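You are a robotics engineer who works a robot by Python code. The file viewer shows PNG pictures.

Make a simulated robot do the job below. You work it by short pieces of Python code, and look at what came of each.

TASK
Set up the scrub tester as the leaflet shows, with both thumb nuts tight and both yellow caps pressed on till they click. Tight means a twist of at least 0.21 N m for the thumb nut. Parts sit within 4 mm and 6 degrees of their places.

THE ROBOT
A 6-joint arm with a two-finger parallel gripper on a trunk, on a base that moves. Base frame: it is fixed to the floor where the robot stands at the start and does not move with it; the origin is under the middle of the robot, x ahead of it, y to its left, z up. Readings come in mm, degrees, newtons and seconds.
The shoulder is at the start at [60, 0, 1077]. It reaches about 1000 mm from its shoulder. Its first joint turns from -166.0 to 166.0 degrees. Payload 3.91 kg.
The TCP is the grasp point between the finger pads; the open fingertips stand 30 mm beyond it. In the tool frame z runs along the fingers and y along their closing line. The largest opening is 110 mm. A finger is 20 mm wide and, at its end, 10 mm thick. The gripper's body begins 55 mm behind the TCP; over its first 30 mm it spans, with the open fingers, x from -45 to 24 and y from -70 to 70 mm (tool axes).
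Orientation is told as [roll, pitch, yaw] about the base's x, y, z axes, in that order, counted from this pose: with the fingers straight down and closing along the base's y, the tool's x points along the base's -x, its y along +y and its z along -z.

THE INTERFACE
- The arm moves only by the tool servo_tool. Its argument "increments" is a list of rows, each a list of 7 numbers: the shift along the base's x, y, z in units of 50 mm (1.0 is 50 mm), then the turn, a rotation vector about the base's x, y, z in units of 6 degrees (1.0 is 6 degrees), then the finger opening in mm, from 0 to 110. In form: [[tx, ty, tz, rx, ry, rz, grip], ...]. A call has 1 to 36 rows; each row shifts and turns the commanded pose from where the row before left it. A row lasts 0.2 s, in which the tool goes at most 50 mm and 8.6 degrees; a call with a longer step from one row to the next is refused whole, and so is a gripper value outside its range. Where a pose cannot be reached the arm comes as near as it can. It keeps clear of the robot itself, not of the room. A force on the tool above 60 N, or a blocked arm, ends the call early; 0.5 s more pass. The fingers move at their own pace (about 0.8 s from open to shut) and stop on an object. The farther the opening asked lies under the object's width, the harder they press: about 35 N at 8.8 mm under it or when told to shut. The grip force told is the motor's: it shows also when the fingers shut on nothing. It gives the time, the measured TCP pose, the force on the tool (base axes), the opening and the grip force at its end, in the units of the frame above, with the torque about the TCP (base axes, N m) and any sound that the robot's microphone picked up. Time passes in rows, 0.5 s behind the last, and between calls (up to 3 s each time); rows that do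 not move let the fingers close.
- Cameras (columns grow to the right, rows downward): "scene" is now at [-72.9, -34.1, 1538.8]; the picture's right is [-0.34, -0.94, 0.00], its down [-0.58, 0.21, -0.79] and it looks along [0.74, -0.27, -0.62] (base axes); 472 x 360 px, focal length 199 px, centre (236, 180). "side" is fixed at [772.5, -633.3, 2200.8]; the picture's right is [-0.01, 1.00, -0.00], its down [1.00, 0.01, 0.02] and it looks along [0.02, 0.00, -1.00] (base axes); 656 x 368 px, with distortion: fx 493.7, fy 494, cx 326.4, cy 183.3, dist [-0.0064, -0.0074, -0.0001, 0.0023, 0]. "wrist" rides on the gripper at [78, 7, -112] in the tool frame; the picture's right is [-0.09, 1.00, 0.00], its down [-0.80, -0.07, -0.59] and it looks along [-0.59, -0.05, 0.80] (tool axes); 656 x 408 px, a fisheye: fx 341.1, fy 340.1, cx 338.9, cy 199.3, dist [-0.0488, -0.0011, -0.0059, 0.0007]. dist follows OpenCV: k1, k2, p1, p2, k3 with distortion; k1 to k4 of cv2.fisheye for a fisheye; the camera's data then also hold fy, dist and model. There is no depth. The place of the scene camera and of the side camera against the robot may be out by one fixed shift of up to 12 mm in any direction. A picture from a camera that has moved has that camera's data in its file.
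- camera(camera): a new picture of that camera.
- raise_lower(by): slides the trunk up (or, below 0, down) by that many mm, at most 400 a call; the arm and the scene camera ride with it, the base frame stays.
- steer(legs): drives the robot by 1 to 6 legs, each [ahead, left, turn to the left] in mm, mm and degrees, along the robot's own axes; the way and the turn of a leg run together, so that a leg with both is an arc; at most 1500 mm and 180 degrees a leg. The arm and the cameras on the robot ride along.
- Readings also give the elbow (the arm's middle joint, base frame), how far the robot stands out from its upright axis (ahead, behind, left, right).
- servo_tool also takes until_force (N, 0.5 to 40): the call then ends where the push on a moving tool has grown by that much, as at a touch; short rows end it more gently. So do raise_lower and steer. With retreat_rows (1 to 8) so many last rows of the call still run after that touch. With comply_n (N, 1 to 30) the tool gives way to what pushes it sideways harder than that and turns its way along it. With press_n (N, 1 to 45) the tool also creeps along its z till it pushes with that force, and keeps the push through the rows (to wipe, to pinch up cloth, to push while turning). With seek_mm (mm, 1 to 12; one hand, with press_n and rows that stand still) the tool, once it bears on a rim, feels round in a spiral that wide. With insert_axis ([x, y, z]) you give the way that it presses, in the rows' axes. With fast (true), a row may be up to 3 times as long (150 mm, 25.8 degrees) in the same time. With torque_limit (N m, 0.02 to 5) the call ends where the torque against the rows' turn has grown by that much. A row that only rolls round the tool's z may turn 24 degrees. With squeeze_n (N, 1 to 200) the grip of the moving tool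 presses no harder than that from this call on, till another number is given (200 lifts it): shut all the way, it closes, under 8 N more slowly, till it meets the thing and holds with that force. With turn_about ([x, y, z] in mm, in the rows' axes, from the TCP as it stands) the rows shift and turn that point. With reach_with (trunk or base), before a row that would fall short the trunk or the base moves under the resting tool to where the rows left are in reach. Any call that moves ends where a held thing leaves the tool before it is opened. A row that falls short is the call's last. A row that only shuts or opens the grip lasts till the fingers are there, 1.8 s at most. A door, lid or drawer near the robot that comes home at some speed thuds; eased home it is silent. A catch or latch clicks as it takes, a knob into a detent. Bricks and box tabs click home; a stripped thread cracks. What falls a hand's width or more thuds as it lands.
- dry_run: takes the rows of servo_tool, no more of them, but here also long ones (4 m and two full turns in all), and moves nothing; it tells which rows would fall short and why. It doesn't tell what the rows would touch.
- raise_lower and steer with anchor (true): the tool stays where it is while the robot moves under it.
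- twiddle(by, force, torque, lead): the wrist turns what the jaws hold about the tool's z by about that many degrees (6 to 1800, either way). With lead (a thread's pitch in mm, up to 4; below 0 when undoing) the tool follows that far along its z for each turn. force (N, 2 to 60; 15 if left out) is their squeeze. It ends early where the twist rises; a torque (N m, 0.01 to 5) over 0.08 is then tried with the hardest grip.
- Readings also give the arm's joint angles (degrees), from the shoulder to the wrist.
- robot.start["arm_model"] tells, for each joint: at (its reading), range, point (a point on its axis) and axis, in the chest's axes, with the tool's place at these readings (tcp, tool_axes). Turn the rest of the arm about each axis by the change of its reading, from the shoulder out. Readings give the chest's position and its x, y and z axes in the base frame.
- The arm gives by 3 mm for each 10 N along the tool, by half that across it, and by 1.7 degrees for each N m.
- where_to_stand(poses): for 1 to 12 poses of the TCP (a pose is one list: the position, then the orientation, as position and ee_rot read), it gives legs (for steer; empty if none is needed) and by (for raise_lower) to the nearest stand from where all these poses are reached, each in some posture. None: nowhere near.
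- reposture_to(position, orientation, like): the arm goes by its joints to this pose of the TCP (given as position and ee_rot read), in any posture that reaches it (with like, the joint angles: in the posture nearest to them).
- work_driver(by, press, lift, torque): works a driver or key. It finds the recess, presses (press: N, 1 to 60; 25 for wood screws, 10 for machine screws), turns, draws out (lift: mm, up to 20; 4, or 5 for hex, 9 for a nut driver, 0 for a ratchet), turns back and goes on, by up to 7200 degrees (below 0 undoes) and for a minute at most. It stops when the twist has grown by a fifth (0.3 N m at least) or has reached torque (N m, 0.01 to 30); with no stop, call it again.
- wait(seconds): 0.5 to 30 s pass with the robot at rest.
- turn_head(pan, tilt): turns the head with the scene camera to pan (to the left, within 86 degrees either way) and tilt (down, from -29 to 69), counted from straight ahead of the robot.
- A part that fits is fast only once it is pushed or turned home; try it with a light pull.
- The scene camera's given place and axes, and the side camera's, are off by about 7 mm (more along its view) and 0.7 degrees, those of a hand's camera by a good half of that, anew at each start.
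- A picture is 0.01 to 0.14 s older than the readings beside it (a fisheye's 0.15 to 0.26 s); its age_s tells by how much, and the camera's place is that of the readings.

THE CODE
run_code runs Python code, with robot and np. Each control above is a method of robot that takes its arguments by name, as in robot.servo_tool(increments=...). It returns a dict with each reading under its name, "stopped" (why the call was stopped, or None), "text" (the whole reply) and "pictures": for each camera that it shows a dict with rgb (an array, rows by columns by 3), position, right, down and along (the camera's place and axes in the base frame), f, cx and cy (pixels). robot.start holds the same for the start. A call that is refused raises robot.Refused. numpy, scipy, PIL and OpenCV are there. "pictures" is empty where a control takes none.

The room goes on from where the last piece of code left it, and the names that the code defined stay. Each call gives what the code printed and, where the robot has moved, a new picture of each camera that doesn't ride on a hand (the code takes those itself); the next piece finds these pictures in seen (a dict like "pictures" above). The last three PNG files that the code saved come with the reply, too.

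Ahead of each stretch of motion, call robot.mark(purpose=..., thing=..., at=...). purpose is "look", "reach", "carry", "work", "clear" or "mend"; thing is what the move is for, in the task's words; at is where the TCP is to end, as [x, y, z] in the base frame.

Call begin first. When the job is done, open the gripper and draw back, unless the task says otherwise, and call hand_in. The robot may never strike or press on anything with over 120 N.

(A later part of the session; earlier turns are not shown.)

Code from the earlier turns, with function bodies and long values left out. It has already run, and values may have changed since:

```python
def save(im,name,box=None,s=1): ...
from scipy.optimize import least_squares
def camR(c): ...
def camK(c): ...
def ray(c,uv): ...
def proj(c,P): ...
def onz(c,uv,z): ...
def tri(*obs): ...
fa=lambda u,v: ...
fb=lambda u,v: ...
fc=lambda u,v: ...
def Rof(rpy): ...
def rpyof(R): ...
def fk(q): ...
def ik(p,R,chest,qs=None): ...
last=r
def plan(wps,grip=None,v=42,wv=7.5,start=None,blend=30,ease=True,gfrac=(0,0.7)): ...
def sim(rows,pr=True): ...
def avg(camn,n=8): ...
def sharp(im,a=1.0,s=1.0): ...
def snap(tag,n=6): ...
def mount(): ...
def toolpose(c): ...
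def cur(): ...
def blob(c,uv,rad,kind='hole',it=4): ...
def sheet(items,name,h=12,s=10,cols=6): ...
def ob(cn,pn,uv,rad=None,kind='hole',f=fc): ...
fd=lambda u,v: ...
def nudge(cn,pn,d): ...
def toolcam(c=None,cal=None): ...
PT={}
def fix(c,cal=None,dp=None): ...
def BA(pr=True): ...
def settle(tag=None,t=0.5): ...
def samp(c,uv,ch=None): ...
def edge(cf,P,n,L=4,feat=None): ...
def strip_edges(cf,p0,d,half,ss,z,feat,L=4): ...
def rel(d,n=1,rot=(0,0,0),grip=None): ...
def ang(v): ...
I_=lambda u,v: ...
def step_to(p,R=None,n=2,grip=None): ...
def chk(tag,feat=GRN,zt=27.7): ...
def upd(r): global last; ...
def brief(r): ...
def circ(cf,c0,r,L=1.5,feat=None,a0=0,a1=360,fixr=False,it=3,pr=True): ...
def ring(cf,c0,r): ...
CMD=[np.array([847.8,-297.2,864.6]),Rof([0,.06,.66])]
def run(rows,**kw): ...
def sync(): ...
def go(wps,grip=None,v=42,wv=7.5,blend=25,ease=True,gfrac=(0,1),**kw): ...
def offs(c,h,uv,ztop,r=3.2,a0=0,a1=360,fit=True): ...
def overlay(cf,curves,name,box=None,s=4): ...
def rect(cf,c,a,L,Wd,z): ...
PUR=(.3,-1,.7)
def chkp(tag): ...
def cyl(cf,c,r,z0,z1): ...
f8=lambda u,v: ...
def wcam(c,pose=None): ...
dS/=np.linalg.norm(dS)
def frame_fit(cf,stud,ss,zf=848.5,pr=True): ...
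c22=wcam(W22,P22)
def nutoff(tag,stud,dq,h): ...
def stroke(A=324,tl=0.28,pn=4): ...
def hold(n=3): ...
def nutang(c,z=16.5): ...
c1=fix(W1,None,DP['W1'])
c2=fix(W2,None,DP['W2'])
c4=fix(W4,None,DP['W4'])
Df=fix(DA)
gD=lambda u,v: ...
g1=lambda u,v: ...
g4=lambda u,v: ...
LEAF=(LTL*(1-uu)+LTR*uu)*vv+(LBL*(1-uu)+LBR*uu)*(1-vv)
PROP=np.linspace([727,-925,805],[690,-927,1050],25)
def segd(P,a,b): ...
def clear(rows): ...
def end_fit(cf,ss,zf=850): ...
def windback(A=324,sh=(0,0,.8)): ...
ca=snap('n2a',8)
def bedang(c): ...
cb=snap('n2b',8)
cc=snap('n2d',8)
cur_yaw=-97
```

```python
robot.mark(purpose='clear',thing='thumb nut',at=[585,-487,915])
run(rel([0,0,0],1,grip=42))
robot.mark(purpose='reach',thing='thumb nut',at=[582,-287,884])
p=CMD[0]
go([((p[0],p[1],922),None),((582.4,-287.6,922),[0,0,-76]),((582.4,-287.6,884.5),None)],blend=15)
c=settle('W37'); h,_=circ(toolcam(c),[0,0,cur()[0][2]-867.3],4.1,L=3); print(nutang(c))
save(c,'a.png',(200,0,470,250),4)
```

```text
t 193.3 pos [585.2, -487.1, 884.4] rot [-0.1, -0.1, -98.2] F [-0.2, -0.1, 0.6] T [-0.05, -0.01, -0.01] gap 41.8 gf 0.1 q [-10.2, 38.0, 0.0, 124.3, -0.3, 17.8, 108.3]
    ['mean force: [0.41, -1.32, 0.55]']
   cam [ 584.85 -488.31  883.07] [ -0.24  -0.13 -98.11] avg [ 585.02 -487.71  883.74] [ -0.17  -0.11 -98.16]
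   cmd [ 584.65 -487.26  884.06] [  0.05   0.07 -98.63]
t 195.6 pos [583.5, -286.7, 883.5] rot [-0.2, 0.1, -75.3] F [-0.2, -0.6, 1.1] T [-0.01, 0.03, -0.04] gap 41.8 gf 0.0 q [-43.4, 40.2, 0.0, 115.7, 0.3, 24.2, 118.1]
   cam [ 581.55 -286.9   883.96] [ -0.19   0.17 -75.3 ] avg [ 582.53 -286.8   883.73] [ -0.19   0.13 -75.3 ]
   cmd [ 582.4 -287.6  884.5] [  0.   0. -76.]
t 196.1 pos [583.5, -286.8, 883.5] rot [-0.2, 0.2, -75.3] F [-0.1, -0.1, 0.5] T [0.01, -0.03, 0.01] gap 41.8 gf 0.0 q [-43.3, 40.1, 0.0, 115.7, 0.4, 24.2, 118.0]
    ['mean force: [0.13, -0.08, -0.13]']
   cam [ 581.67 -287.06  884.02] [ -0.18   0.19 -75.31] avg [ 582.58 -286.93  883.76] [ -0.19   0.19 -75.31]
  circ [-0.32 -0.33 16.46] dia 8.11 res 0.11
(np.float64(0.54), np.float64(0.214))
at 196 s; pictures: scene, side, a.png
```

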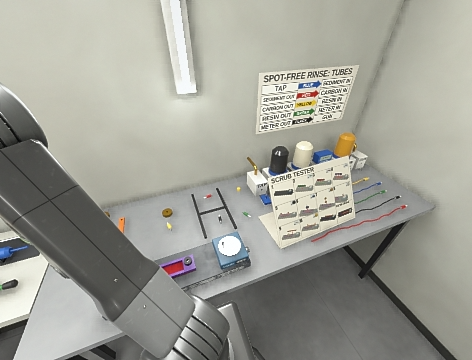

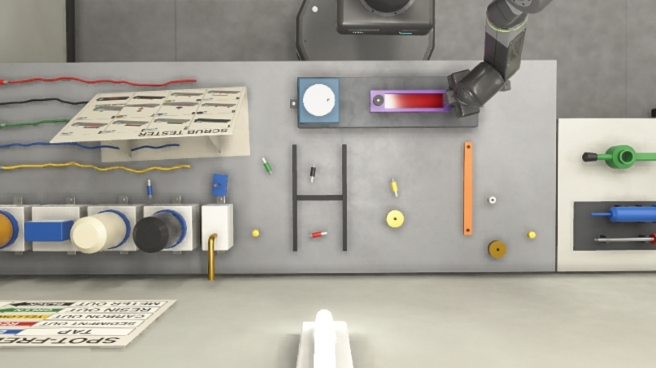

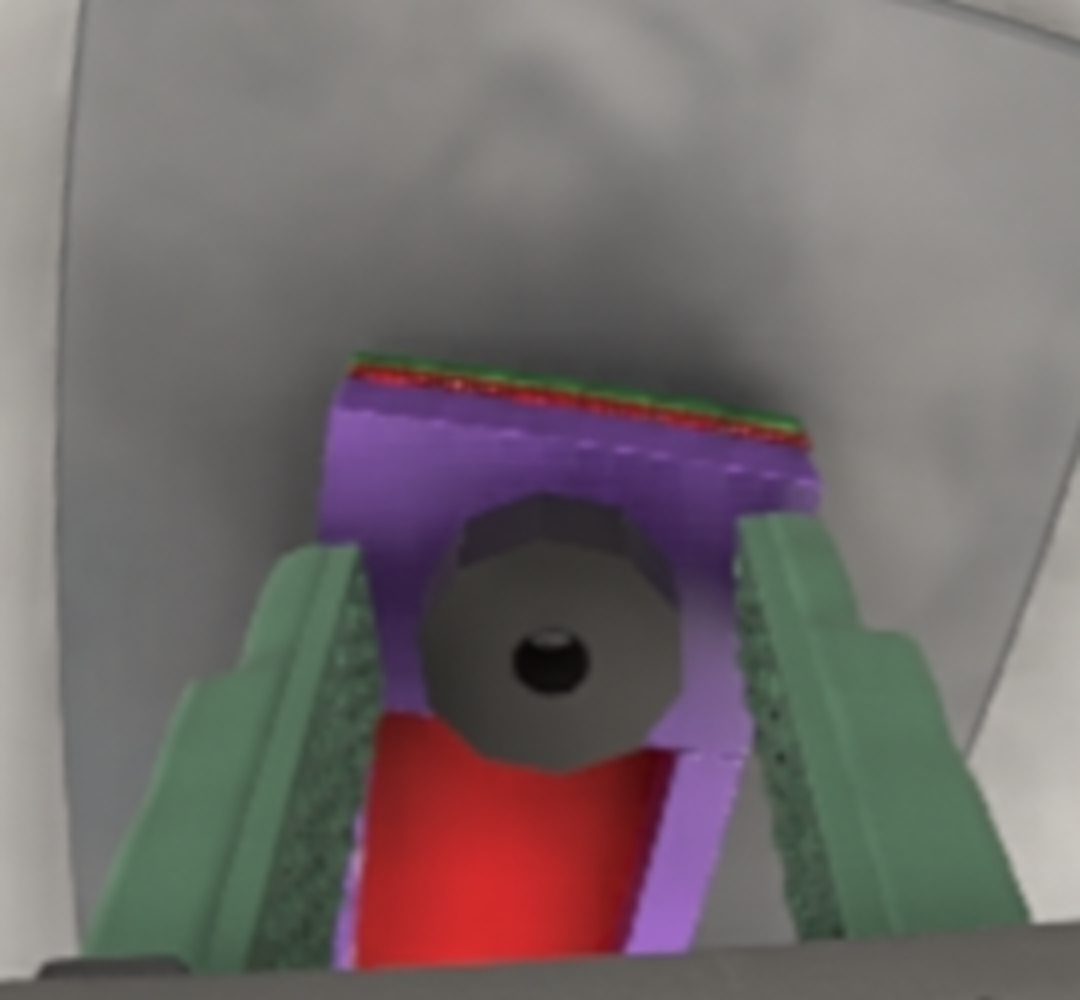

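```python
robot.mark(purpose='work',thing='thumb nut',at=[582,-287,884])
run(rel([0,0,0],1,grip=16)+rel([0,0,0],4,(0,0,-8),grip=16)); t=hold(3)
c=snap('n1d',8); print(nutang(c))
```

```text
t 197.8 pos [583.1, -286.4, 883.1] rot [-0.2, 0.0, -82.3] F [1.3, 2.1, 0.8] T [-0.01, -0.05, 0.6] gap 27.4 gf 35.0 q [-43.4, 40.2, 0.0, 115.8, 0.2, 24.0, 125.1]
   cam [ 582.53 -286.81  882.72] [ -0.05   0.03 -82.13] avg [ 582.81 -286.61  882.91] [ -0.13   0.02 -82.21]
   cmd [ 582.4 -287.6  884.5] [  0.   0. -84.]
  torques [0.6, 0.3, 0.34, 0.17] yaw -82.7 125.5
(np.float64(-1.15), np.float64(0.167))
at 199 s; pictures: scene, side
```

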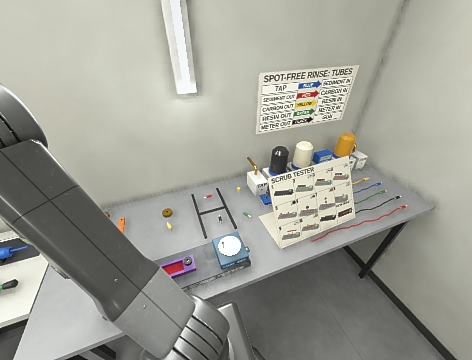

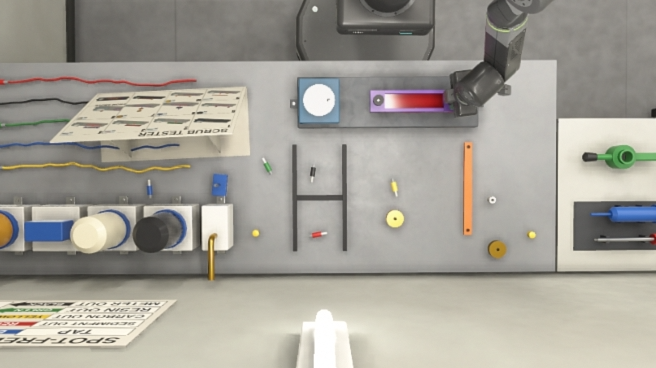

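```python
robot.mark(purpose='clear',thing='thumb nut',at=[582,-287,930])
run(rel([0,0,0],1,grip=54))
p=CMD[0]; Rs=Rof([0,0,-185.5])
rows=plan([((p[0],p[1],940),None),((835,-770,935),Rs),((817,-922,930),None),((816.3,-922.3,880),None)],start=(CMD[0].copy(),CMD[1].copy()),blend=18)
clear(rows); d=robot.dry_run(increments=rows)['text']; print(d)
```

```text
t 200.2 pos [582.4, -287.7, 883.2] rot [-0.2, 0.1, -83.3] F [-0.7, -0.8, 1.0] T [0.0, -0.03, -0.02] gap 54.4 gf 0.0 q [-43.3, 40.1, 0.0, 115.9, 0.4, 24.1, 125.9]
    ['mean force: [-0.05, 1.35, -0.88]']
   cam [ 582.76 -287.69  883.36] [ -0.14   0.09 -83.28] avg [ 582.58 -287.69  883.28] [ -0.17   0.09 -83.29]
   cmd [ 582.4 -287.6  884.5] [  0.   0. -84.]
axis distance to leaflet: upper arm, forearm, hand, camera [277.  95. 100. 118.] q end [ 35.  69.   0.  45.   0.  66. 149.]
every row is in reach
at 200 s; pictures: scene, side
```

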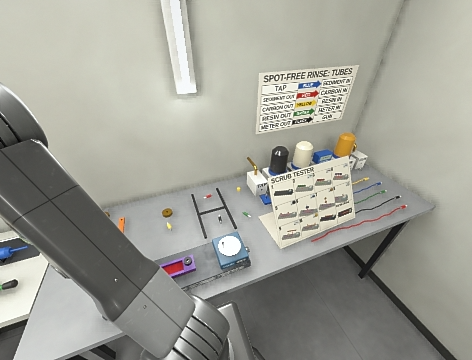

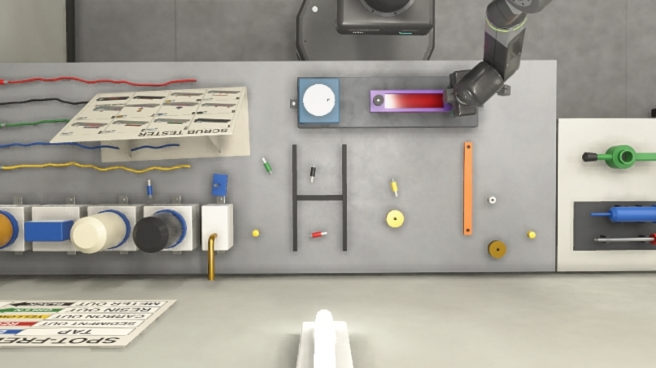

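```python
O=np.vstack([LEAF,PROP]); q=np.array([35,69,0,45,0,66,149.]); ok=True
for z in (930,880,846):
    q,e,pp=ik([816.3,-922.3,z],Rs,np.array(last['chest position']),q)
    lat=np.array([np.sin(np.radians(q[0])),np.cos(np.radians(q[0])),0]); wr=pp[5]+65*lat
    ds=segd(O,pp[4],wr),segd(O,wr,pp[5]-35*lat),segd(O,pp[5],pp[5]-[0,0,150]); print(z,pp[4].round(),wr.round(),np.round(ds)); ok&=min(ds)>85
if ok:
    robot.mark(purpose='reach',thing='blue sled',at=[816,-922,846])
    run(rows)
    W38=settle('W38'); save(W38,'a.png',None,2)
```

```text
930 [ 665. -736. 1218.] [ 854. -869. 1135.] [135. 119. 115.]
880 [ 671. -741. 1186.] [ 854. -869. 1085.] [105.  98. 108.]
846 [ 676. -743. 1162.] [ 854. -869. 1051.] [ 89.  97. 103.]
t 205.6 pos [817.6, -922.2, 879.0] rot [-0.2, -0.1, 175.0] F [0.0, 0.7, -0.4] T [-0.03, 0.03, -0.02] gap 54.4 gf 0.0 q [34.8, 68.6, 0.0, 45.9, 0.1, 65.6, 149.9]
   cam [ 816.68 -923.89  879.61] [ -0.29  -0.09 175.09] avg [ 817.14 -923.04  879.3 ] [ -0.25  -0.09 175.04]
   cmd [ 816.3 -922.3  880. ] [  0.    0.  174.5]
t 206.1 pos [817.9, -922.4, 878.3] rot [-0.2, -0.1, 175.0] F [0.7, -0.1, -0.2] T [0.0, 0.0, 0.01] gap 54.4 gf 0.1 q [34.7, 68.7, 0.0, 45.8, 0.1, 65.6, 149.9]
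    ['mean force: [0.27, -0.08, 0.12]']
   cam [ 817.73 -923.62  878.82] [ -0.13  -0.11 174.96] avg [ 817.82 -923.01  878.56] [ -0.16  -0.11 174.98]
at 206 s; pictures: scene, side, a.png
```

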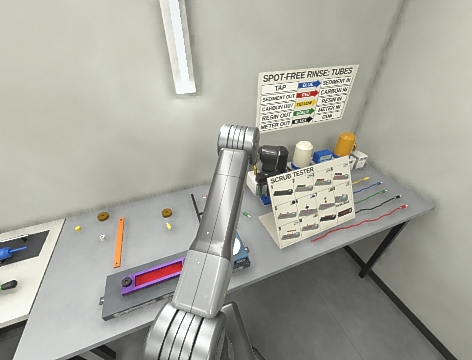

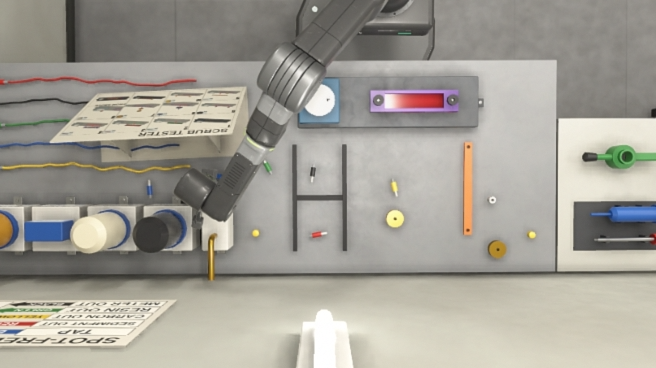

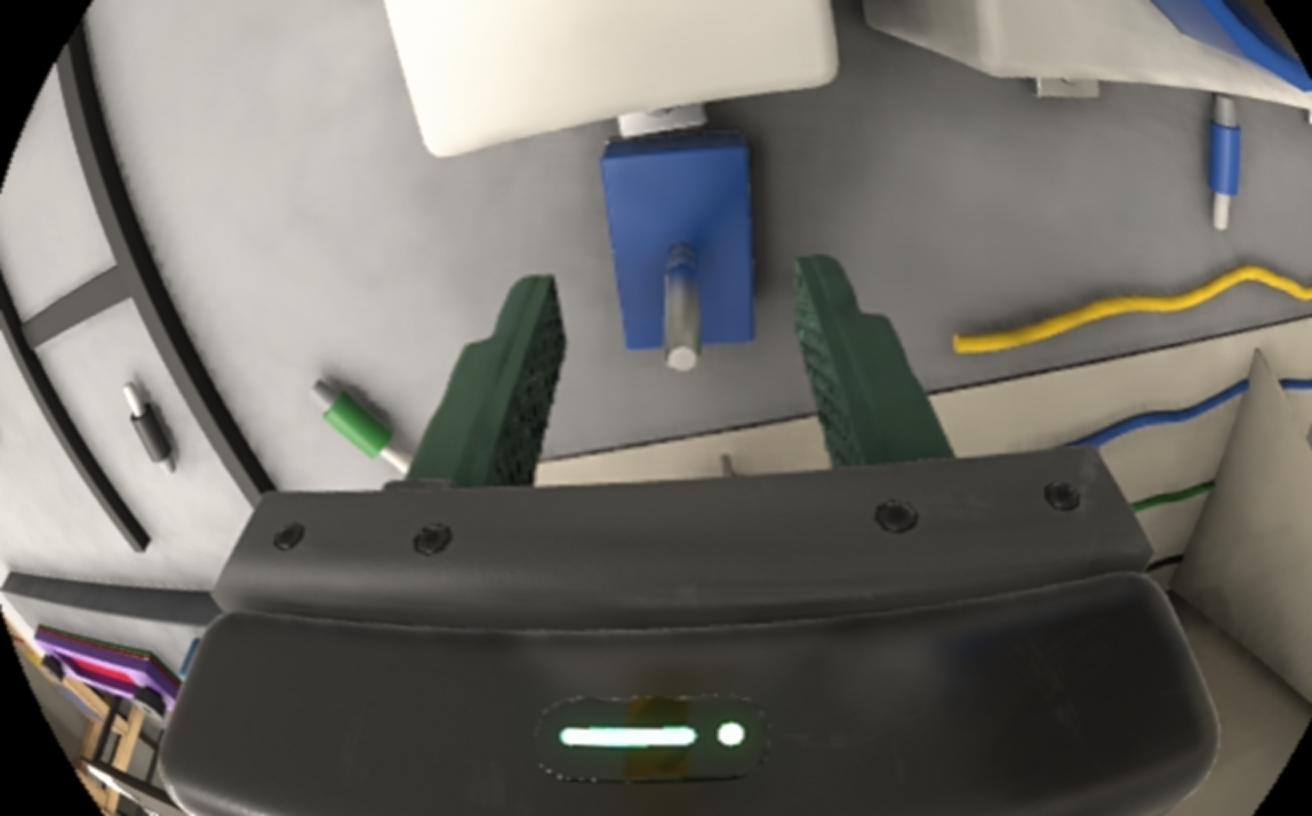

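```python
BLU=(-.6,-.4,1)
tcm=toolcam(W38); p,R=cur()
def rectfit(cf,c,a,L,Wd,z,feat,Ls=3,pr=True):
    c=np.array([c[0],c[1],z],float)
    for it in range(2):
        d=np.array([np.cos(np.radians(a)),np.sin(np.radians(a)),0]);n=np.array([-d[1],d[0],0])
        ss=np.linspace(-L/2+4,L/2-4,15); o=[];k=[]
        for sg in(-1,1):
            E,st=edge(cf,c+ss[:,None]*d+sg*Wd/2*n,n,Ls,feat); kk=least_squares(lambda x:(E-c)@n-x[0]*ss-x[1],[0,sg*Wd/2],loss='soft_l1',f_scale=.1).x; o.append(kk[1]);k.append(kk[0])
        tt=np.r_[np.linspace(-Wd/2+3,-8,6),np.linspace(8,Wd/2-3,6)]
        e=[np.median((edge(cf,c+tt[:,None]*n+sg*L/2*d,d,Ls,feat)[0]-c)@d) for sg in(-1,1)]
        c=c+n*np.mean(o)+d*np.mean(e); a+=np.degrees(np.mean(k)); Wd=o[1]-o[0]; L=e[1]-e[0]
    if pr: print('  rect',c.round(2),'ang %.2f L %.2f W %.2f'%(a,L,Wd))
    return c,a,L,Wd
cs_,as_,Ls_,Ws_=rectfit(tcm,[-1,0],0,60,38,p[2]-824.5,BLU)
cf=wcam(W38)
print('pin top',tri((cf,fc(682,357)),(Df,gD(394,632)),(c1,g1(175,820)),(c4,g4(272,860))))
print('corner',tri((cf,fc(753,339)),(Df,gD(381,563)),(c1,g1(202,686)),(c4,g4(273,703))))
d=ray(tcm,fc(682,357)); t=(cs_[0]-tcm['position'][0])/d[0]; print(p+R@(tcm['position']+t*d))
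overlay(tcm,[rect(tcm,cs_,as_,Ls_,Ws_,cs_[2]),rect(tcm,cs_,as_,Ls_,Ws_,p[2]-800),ring(tcm,cs_,4)],'a.png',(280,50,400,200),7)
strip_edges(c22,PT['sL'],dS,20,np.arange(25,95,2),850,PUR,3)
```

```text
rect [ 1.66  1.37 54.06] ang -0.18 L 58.64 W 37.04
pin top (array([ 817.302, -923.68 ,  874.391]), array([1.182, 1.718, 1.922, 0.985]))
corner (array([ 787.538, -939.682,  822.169]), array([0.585, 1.512, 0.763, 1.025]))
[ 819.357 -924.393  875.626]
  mid off -1.00  ang 0.330  width 39.27 conv -0.477 sd [1.006 0.167]
at 206 s; pictures: a.png
```

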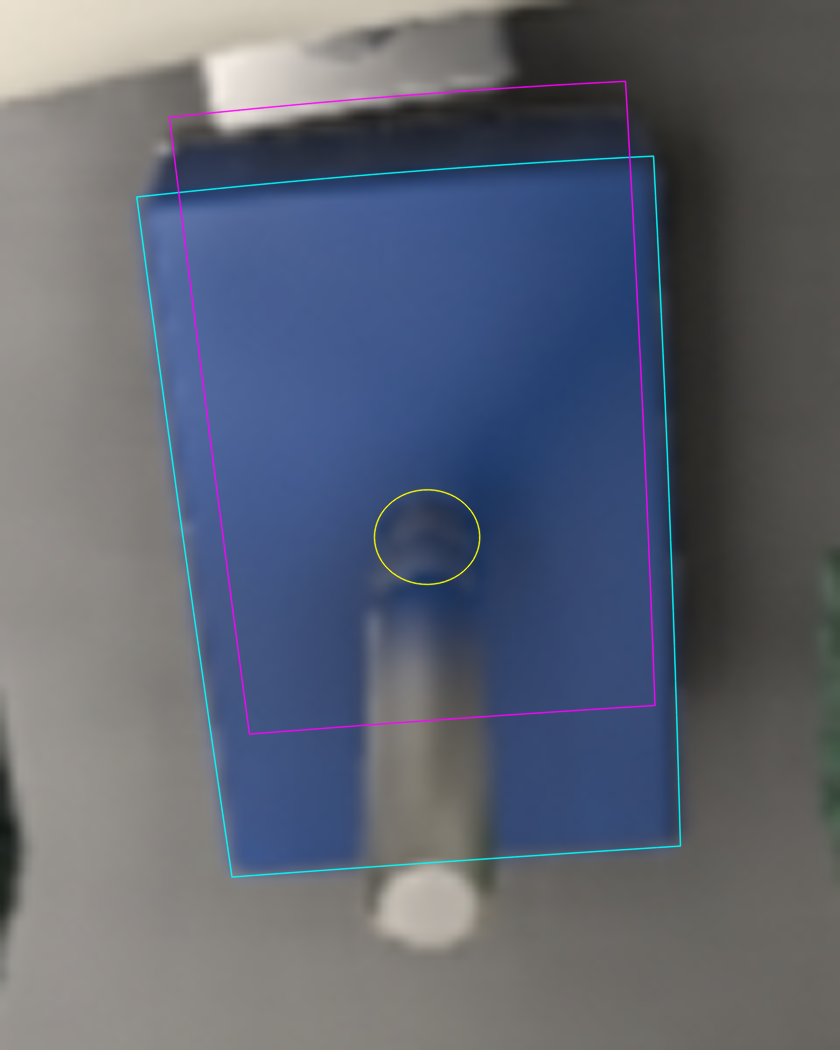

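```python
go([((CMD[0][0]+1.2,CMD[0][1]-1.1,845.7),[0,0,174.7])],v=12,until_force=8)
if not last['stopped']:
    run(rel([0,0,0],1,grip=26)); ZG=cur()[0][2]
    robot.mark(purpose='carry',thing='blue sled',at=[583,-388,881])
    run(rel([0,0,6],1)+rel([0,0,34],2))
    W39=snap('W39'); save(W39,'a.png',None,2)
    tcm=toolcam(W39); cs_,as_,Ls_,Ws_=rectfit(tcm,[0,0],0,58,38,ZG-822,None,2)
    overlay(tcm,[rect(tcm,cs_,as_,Ls_,Ws_,cs_[2]),rect(tcm,cs_,as_,Ls_,Ws_,ZG-800),ring(tcm,cs_,4),ring(tcm,[cs_[0],cs_[1],ZG-875.5],3)],'b.png',(270,60,410,250),6)
```

```text
t 208.1 pos [818.7, -923.9, 845.2] rot [-0.2, -0.1, 175.0] F [-0.2, 0.5, -0.1] T [0.0, 0.02, -0.01] gap 54.4 gf 0.0 q [34.8, 71.7, 0.0, 45.4, 0.1, 63.0, 149.8]
   cam [ 818.02 -925.4   843.9 ] [ -0.18  -0.01 175.08] avg [ 818.36 -924.65  844.55] [ -0.19  -0.06 175.04]
   cmd [ 817.5 -923.4  845.7] [  0.    0.  174.7]
t 208.8 pos [817.0, -925.3, 845.0] rot [-0.2, -0.2, 175.0] F [-0.3, -0.7, -0.4] T [0.01, -0.01, -0.04] gap 36.9 gf 35.2 q [34.8, 71.8, 0.0, 45.3, 0.1, 63.1, 149.8]
    ['mean force: [-0.08, -0.1, 0.44]']
   cam [ 816.87 -925.35  844.2 ] [ -0.15  -0.16 174.95] avg [ 816.93 -925.33  844.6 ] [ -0.17  -0.18 174.97]
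   cmd [ 817.5 -923.4  845.7] [  0.    0.  174.7]
t 209.8 pos [818.6, -924.6, 884.5] rot [-0.2, -0.1, 175.0] F [1.1, 0.0, -1.5] T [-0.02, -0.01, 0.01] gap 36.9 gf 35.1 q [34.8, 68.5, 0.0, 45.2, 0.1, 66.4, 149.8]
   cam [ 817.86 -924.85  884.44] [ -0.14  -0.11 174.93] avg [ 818.23 -924.73  884.47] [ -0.17  -0.11 174.97]
   cmd [ 817.5 -923.4  885.7] [  0.    0.  174.7]
  rect [ 0.04  0.09 22.6 ] ang -0.31 L 58.95 W 37.57
at 210 s; pictures: scene, side, a.png, b.png
```

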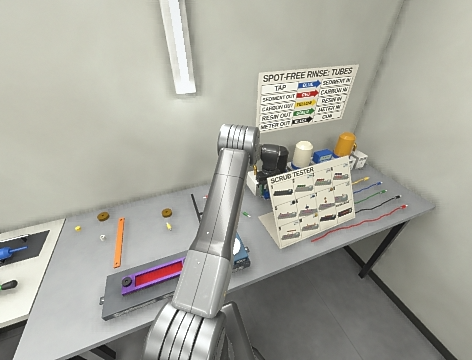

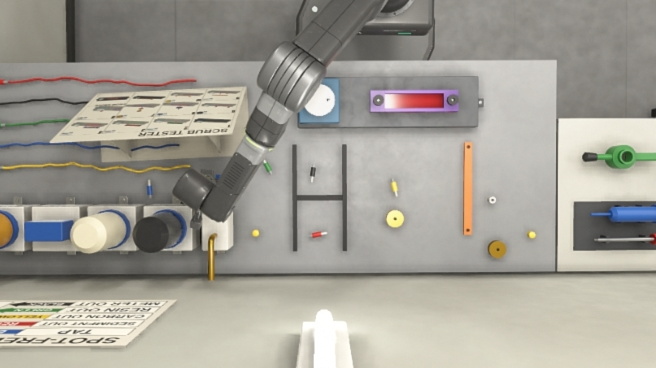

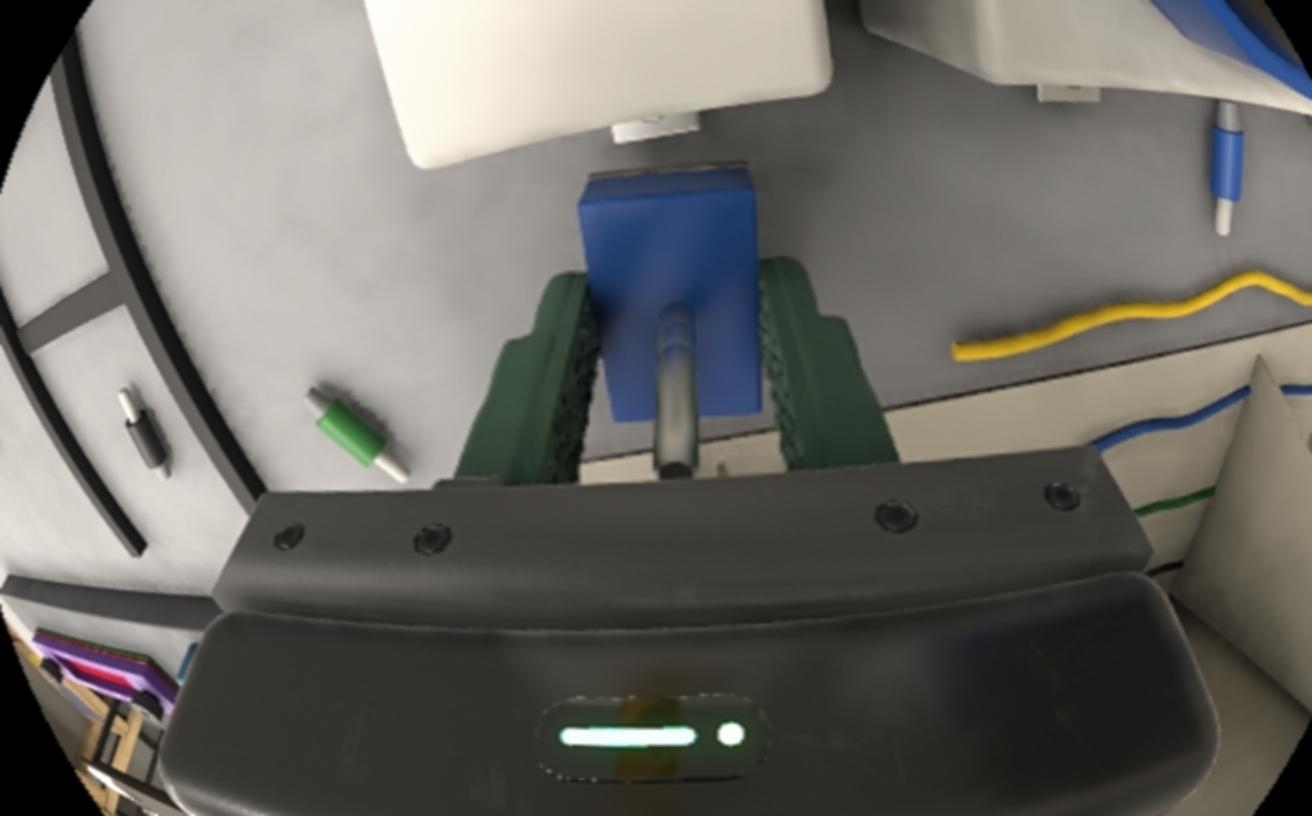

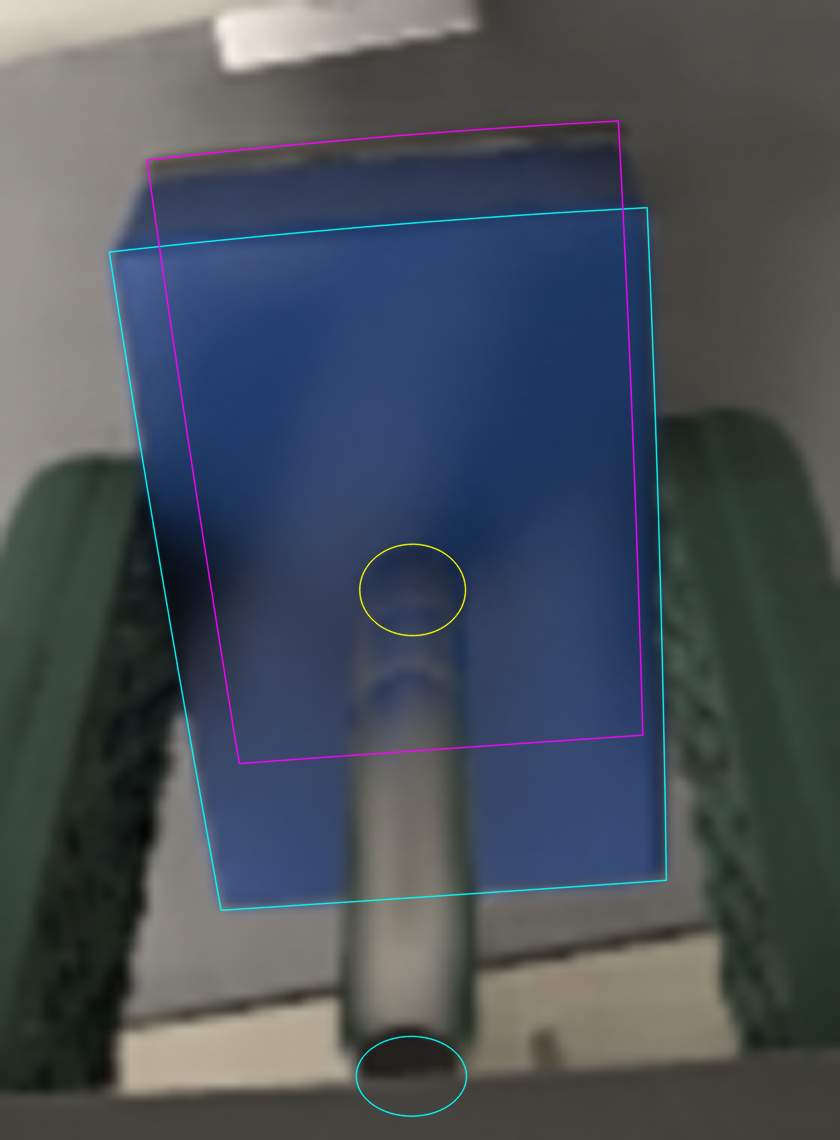

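```python
p=CMD[0]; Rs2=Rof([0,0,-89.75]); mid=(PT['sL']+PT['sR'])/2; print(mid,np.linalg.norm(PT['oN']-PT['oF']))
rows=plan([((p[0],p[1],925),None),((832,-790,945),None),((583.3,-387.7,945),Rs2),((583.3,-387.7,898),None)],start=(CMD[0].copy(),CMD[1].copy()),blend=18)
clear(rows); d=robot.dry_run(increments=rows)['text']; print(d)
run(rows)
W40=settle('W40'); save(W40,'a.png',None,2)
cf=wcam(W40); e=strip_edges(cf,cur()[0],dS,29,np.arange(-66,-14,2),850,PUR,3)
rectfit(toolcam(W40),[0,0],0,58,38,ZG-822,None,2)
Dn,_=avg('side',8);save(Dn,'b.png',(290,70,470,135),8)
```

```text
[ 583.457 -387.564  859.443] 235.31201682396932
axis distance to leaflet: upper arm, forearm, hand, camera [290. 112. 105. 121.] q end [-29.  36.   0. 122.  -0.  22. 118.]
every row is in reach
t 214.8 pos [583.3, -386.2, 897.1] rot [-0.1, -0.2, -89.3] F [0.5, 0.5, -0.6] T [0.0, 0.02, -0.01] gap 36.9 gf 34.9 q [-28.8, 36.0, 0.0, 122.3, -0.1, 21.7, 117.8]
   cam [ 583.4  -386.86  896.02] [ -0.1   -0.03 -89.35] avg [ 583.35 -386.53  896.56] [ -0.1   -0.11 -89.33]
   cmd [ 583.3 -387.7  898. ] [  0.     0.   -89.75]
t 215.3 pos [583.1, -386.1, 897.2] rot [-0.1, -0.2, -89.3] F [-0.3, -0.3, -1.0] T [0.03, 0.02, 0.0] gap 36.9 gf 35.1 q [-28.8, 36.0, 0.0, 122.4, -0.1, 21.7, 117.9]
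    ['mean force: [0.13, 0.18, -0.77]']
   cam [ 583.31 -386.8   896.06] [ -0.11  -0.05 -89.34] avg [ 583.2  -386.45  896.63] [ -0.1   -0.12 -89.32]
  mid off 0.31  ang 0.049  width 58.07 conv -0.179 sd [0.048 0.079]
  rect [-0.02  0.08 22.6 ] ang -0.35 L 59.45 W 37.43
at 215 s; pictures: scene, side, a.png, b.png
```

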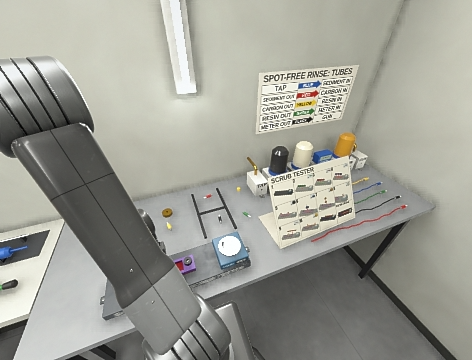

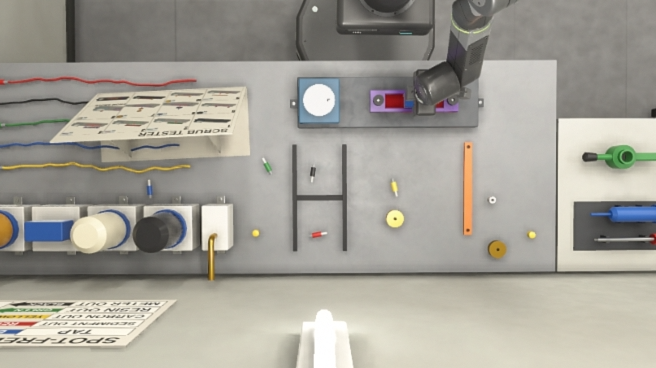

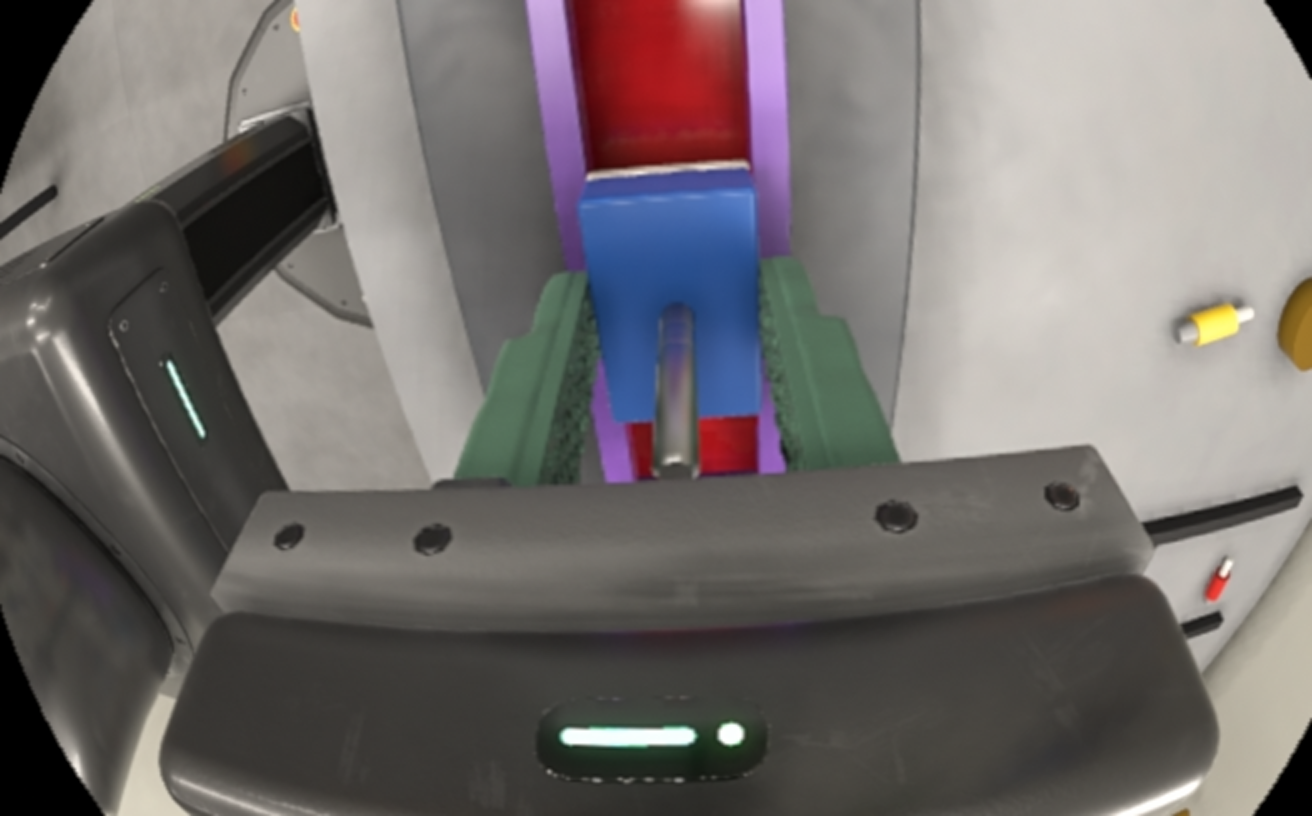

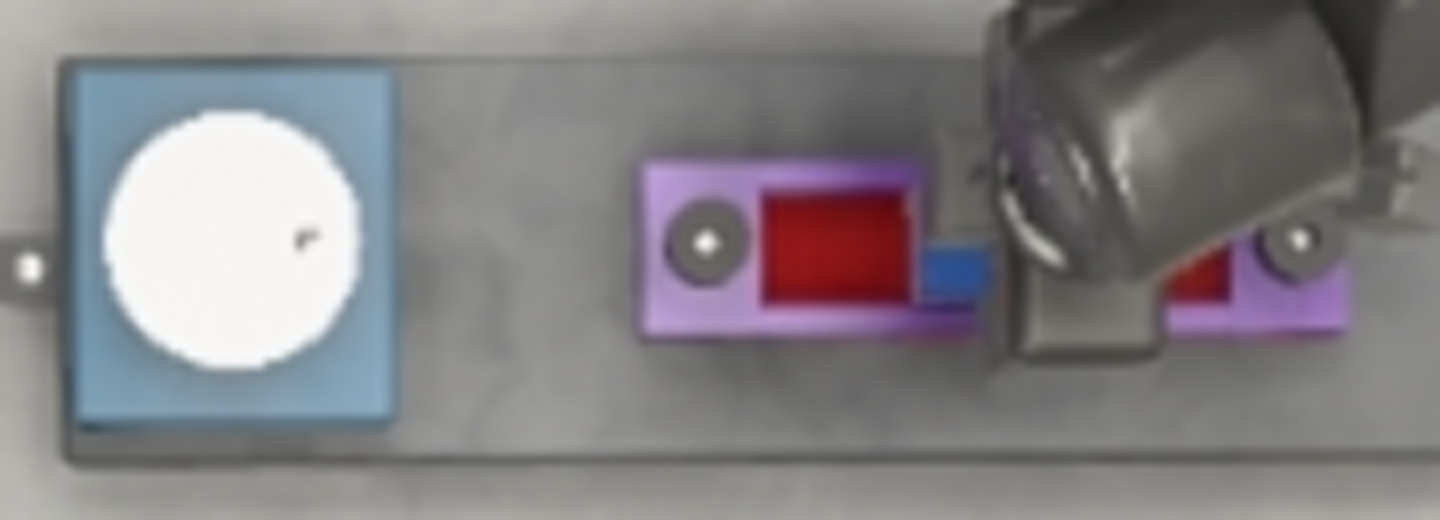

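```python
Dnf=fix(Dn)
dc,dr=circ(Dnf,[586.5,-648,872],45,L=5)
for c_ in (c2,c4): circ(c_,[586.5,-648,872],45,L=2.5)
E,st=edge(Dnf,np.array([[x,-417,874.] for x in np.arange(590,600,1.)]),np.array([0,1.,0]),5,(-1,0,1)); print('sled end',E[:,1].mean())
for s_ in('sL','sR'): print(onz(Dnf,blob(Dn,proj(Dnf,PT[s_]),3,'bright'),859.5))
CP=np.array([586.3,-622.8,909.])
sheet([(c_,proj(c_,CP-[0,0,10]),'pin',[ring(c_,CP,3),ring(c_,CP-[0,0,37],4)]) for c_ in (c2,c4,c1,Df)],'a.png',h=20,s=9,cols=4)
```

```text
circ [ 586.66 -647.51  872.  ] dia 84.93 res 0.17
  circ [ 587.32 -648.05  872.  ] dia 84.85 res 0.09
  circ [ 587.04 -647.8   872.  ] dia 84.32 res 0.12
sled end -418.81676743212336
[ 581.784 -287.781  859.5  ]
[ 584.386 -488.093  859.5  ]
at 215 s; pictures: a.png
```

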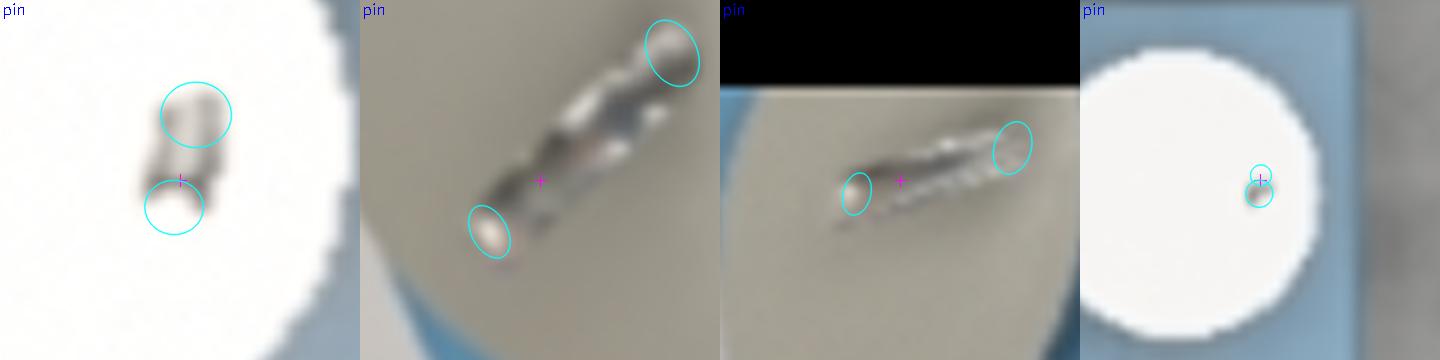

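```python
E,st=edge(cf,np.array([[x,-468.5,836.5] for x in np.arange(588,600,1.)]),np.array([0,1.,0]),3,(1,0,0)); ye=np.median(E[:,1]); print('window end',ye,E[:,1].std())
p,R=cur(); sy=(p+R@[0,0,44])[1]; print('sled from window end',sy-ye,'(want 80.8)')
dy=float(np.clip(80.8-(sy-ye),-1.5,.5))*.6; print(dy)
run(rel([.2,dy,-1],1,(0,0,-.1))+rel([0,0,-11],3)+rel([0,0,-6],4),until_force=6)
W41=settle('W41'); save(W41,'a.png',(200,0,470,250),4)
```

```text
window end -469.3888698853583 0.052768681635745766
sled from window end 82.84394372872174 (want 80.8)
-0.8999999999999999
t 217.4 pos [584.1, -388.5, 881.4] rot [-0.1, -0.3, -89.3] F [0.3, -0.9, 0.6] T [0.0, 0.01, 0.02] gap 36.9 gf 35.2 q [-28.5, 38.6, 0.0, 122.5, -0.3, 19.0, 117.7]
    ["stopped in row 8: the force on the tool changed by as much as was asked; the commanded pose now lies on the row's line, as far along as the tool got"]
   cam [ 584.53 -389.1   882.14] [ -0.15  -0.1  -89.33] avg [ 584.31 -388.8   881.77] [ -0.12  -0.2  -89.32]
   cmd [ 583.5  -388.6   881.77] [  0.     0.   -89.85]
t 217.9 pos [584.0, -388.3, 881.4] rot [-0.1, -0.2, -89.3] F [-0.6, 0.2, -0.1] T [-0.06, 0.03, 0.02] gap 36.9 gf 35.1 q [-28.5, 38.6, 0.0, 122.5, -0.2, 19.0, 117.6]
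    ['mean force: [0.21, -0.02, 0.51]']
   cam [ 584.5  -388.96  882.1 ] [ -0.16  -0.08 -89.34] avg [ 584.25 -388.63  881.75] [ -0.13  -0.14 -89.32]
at 218 s; pictures: scene, side, a.png
```

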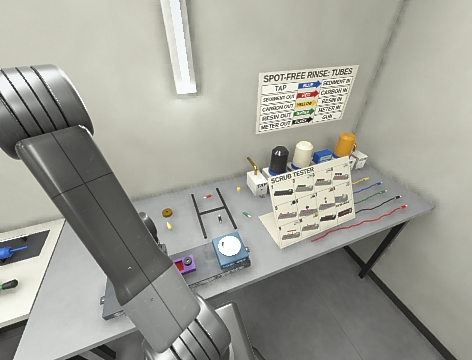

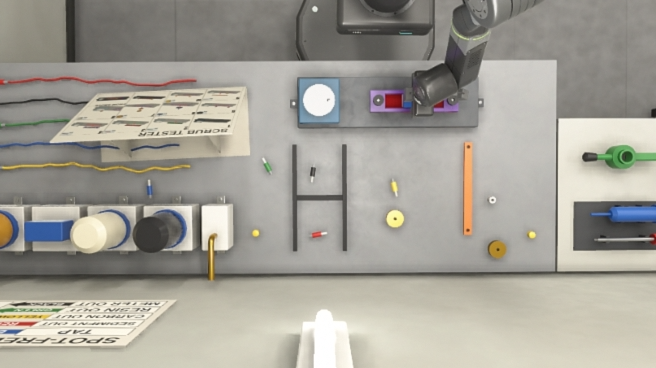

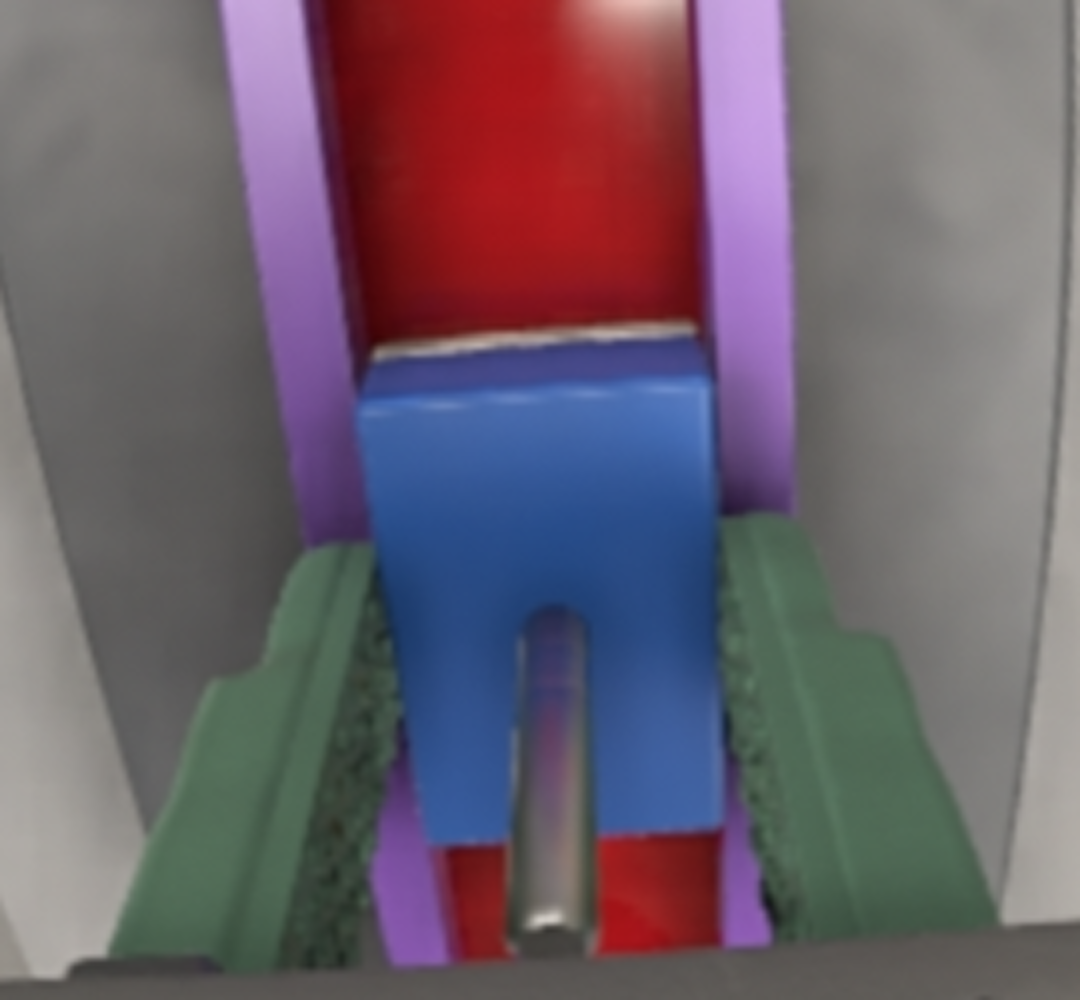

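```python
robot.mark(purpose='clear',thing='blue sled',at=[583,-388,955])
run(rel([0,0,0],1,grip=66))
robot.mark(purpose='reach',thing='brass weight',at=[909,-433,833])
p=CMD[0]
go([((p[0],p[1],968),None),((700,-404,960),None),((908.6,-433.2,900),None),((908.6,-433.2,852),None)],blend=18)
W42=settle('W42'); save(W42,'a.png',(200,0,470,250),4)
tcm=toolcam(W42); z=cur()[0][2]-816; h,_=circ(tcm,[0,0,z],4.6,L=3); circ(tcm,h,25,L=2,a0=130,a1=230)
Dn,_=avg('side',8);save(Dn,'b.png',(290,70,470,135),8); Dnf=fix(Dn)
rectfit(Dnf,[583.5,-388],-89.3,60,38,859,(-1,0.5,.5),5)
```

```text
t 218.8 pos [583.9, -388.0, 881.6] rot [-0.2, -0.3, -89.3] F [0.2, -0.2, -1.0] T [-0.02, -0.01, 0.0] gap 66.3 gf 0.2 q [-28.6, 38.6, 0.0, 122.5, -0.2, 19.1, 117.7]
    ['mean force: [0.0, -0.11, 0.19]']
   cam [ 584.31 -388.61  882.34] [ -0.2   -0.12 -89.34] avg [ 584.1  -388.3   881.97] [ -0.2   -0.21 -89.32]
   cmd [ 583.5  -388.6   881.77] [  0.     0.   -89.85]
t 222.0 pos [907.7, -435.2, 852.1] rot [0.0, -0.2, -89.2] F [-0.5, 0.8, 0.4] T [-0.02, -0.02, -0.02] gap 66.3 gf 0.1 q [-9.9, 62.7, 0.0, 65.1, -0.1, 52.2, 98.8]
   cam [ 906.93 -434.46  853.03] [ -0.02   0.02 -89.23] avg [ 907.31 -434.83  852.56] [ -0.01  -0.09 -89.21]
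   cmd [ 908.6 -433.2  852. ] [  0.     0.   -89.85]
t 222.5 pos [907.7, -435.2, 852.2] rot [0.0, -0.2, -89.2] F [-0.7, 0.4, -0.3] T [0.01, 0.0, -0.02] gap 66.3 gf 0.1 q [-9.9, 62.6, 0.0, 65.1, -0.1, 52.2, 98.8]
    ['mean force: [0.13, 0.17, 0.06]']
   cam [ 906.94 -434.46  853.12] [ -0.02   0.02 -89.23] avg [ 907.32 -434.83  852.66] [ -0.01  -0.09 -89.21]
  circ [ 3.28  1.83 36.66] dia 8.79 res 0.05
  circ [ 3.33  2.03 36.66] dia 47.86 res 0.04
  rect [ 583.31 -389.98  859.  ] ang -87.58 L 61.69 W 39.29
at 222 s; pictures: scene, side, a.png, b.png
```

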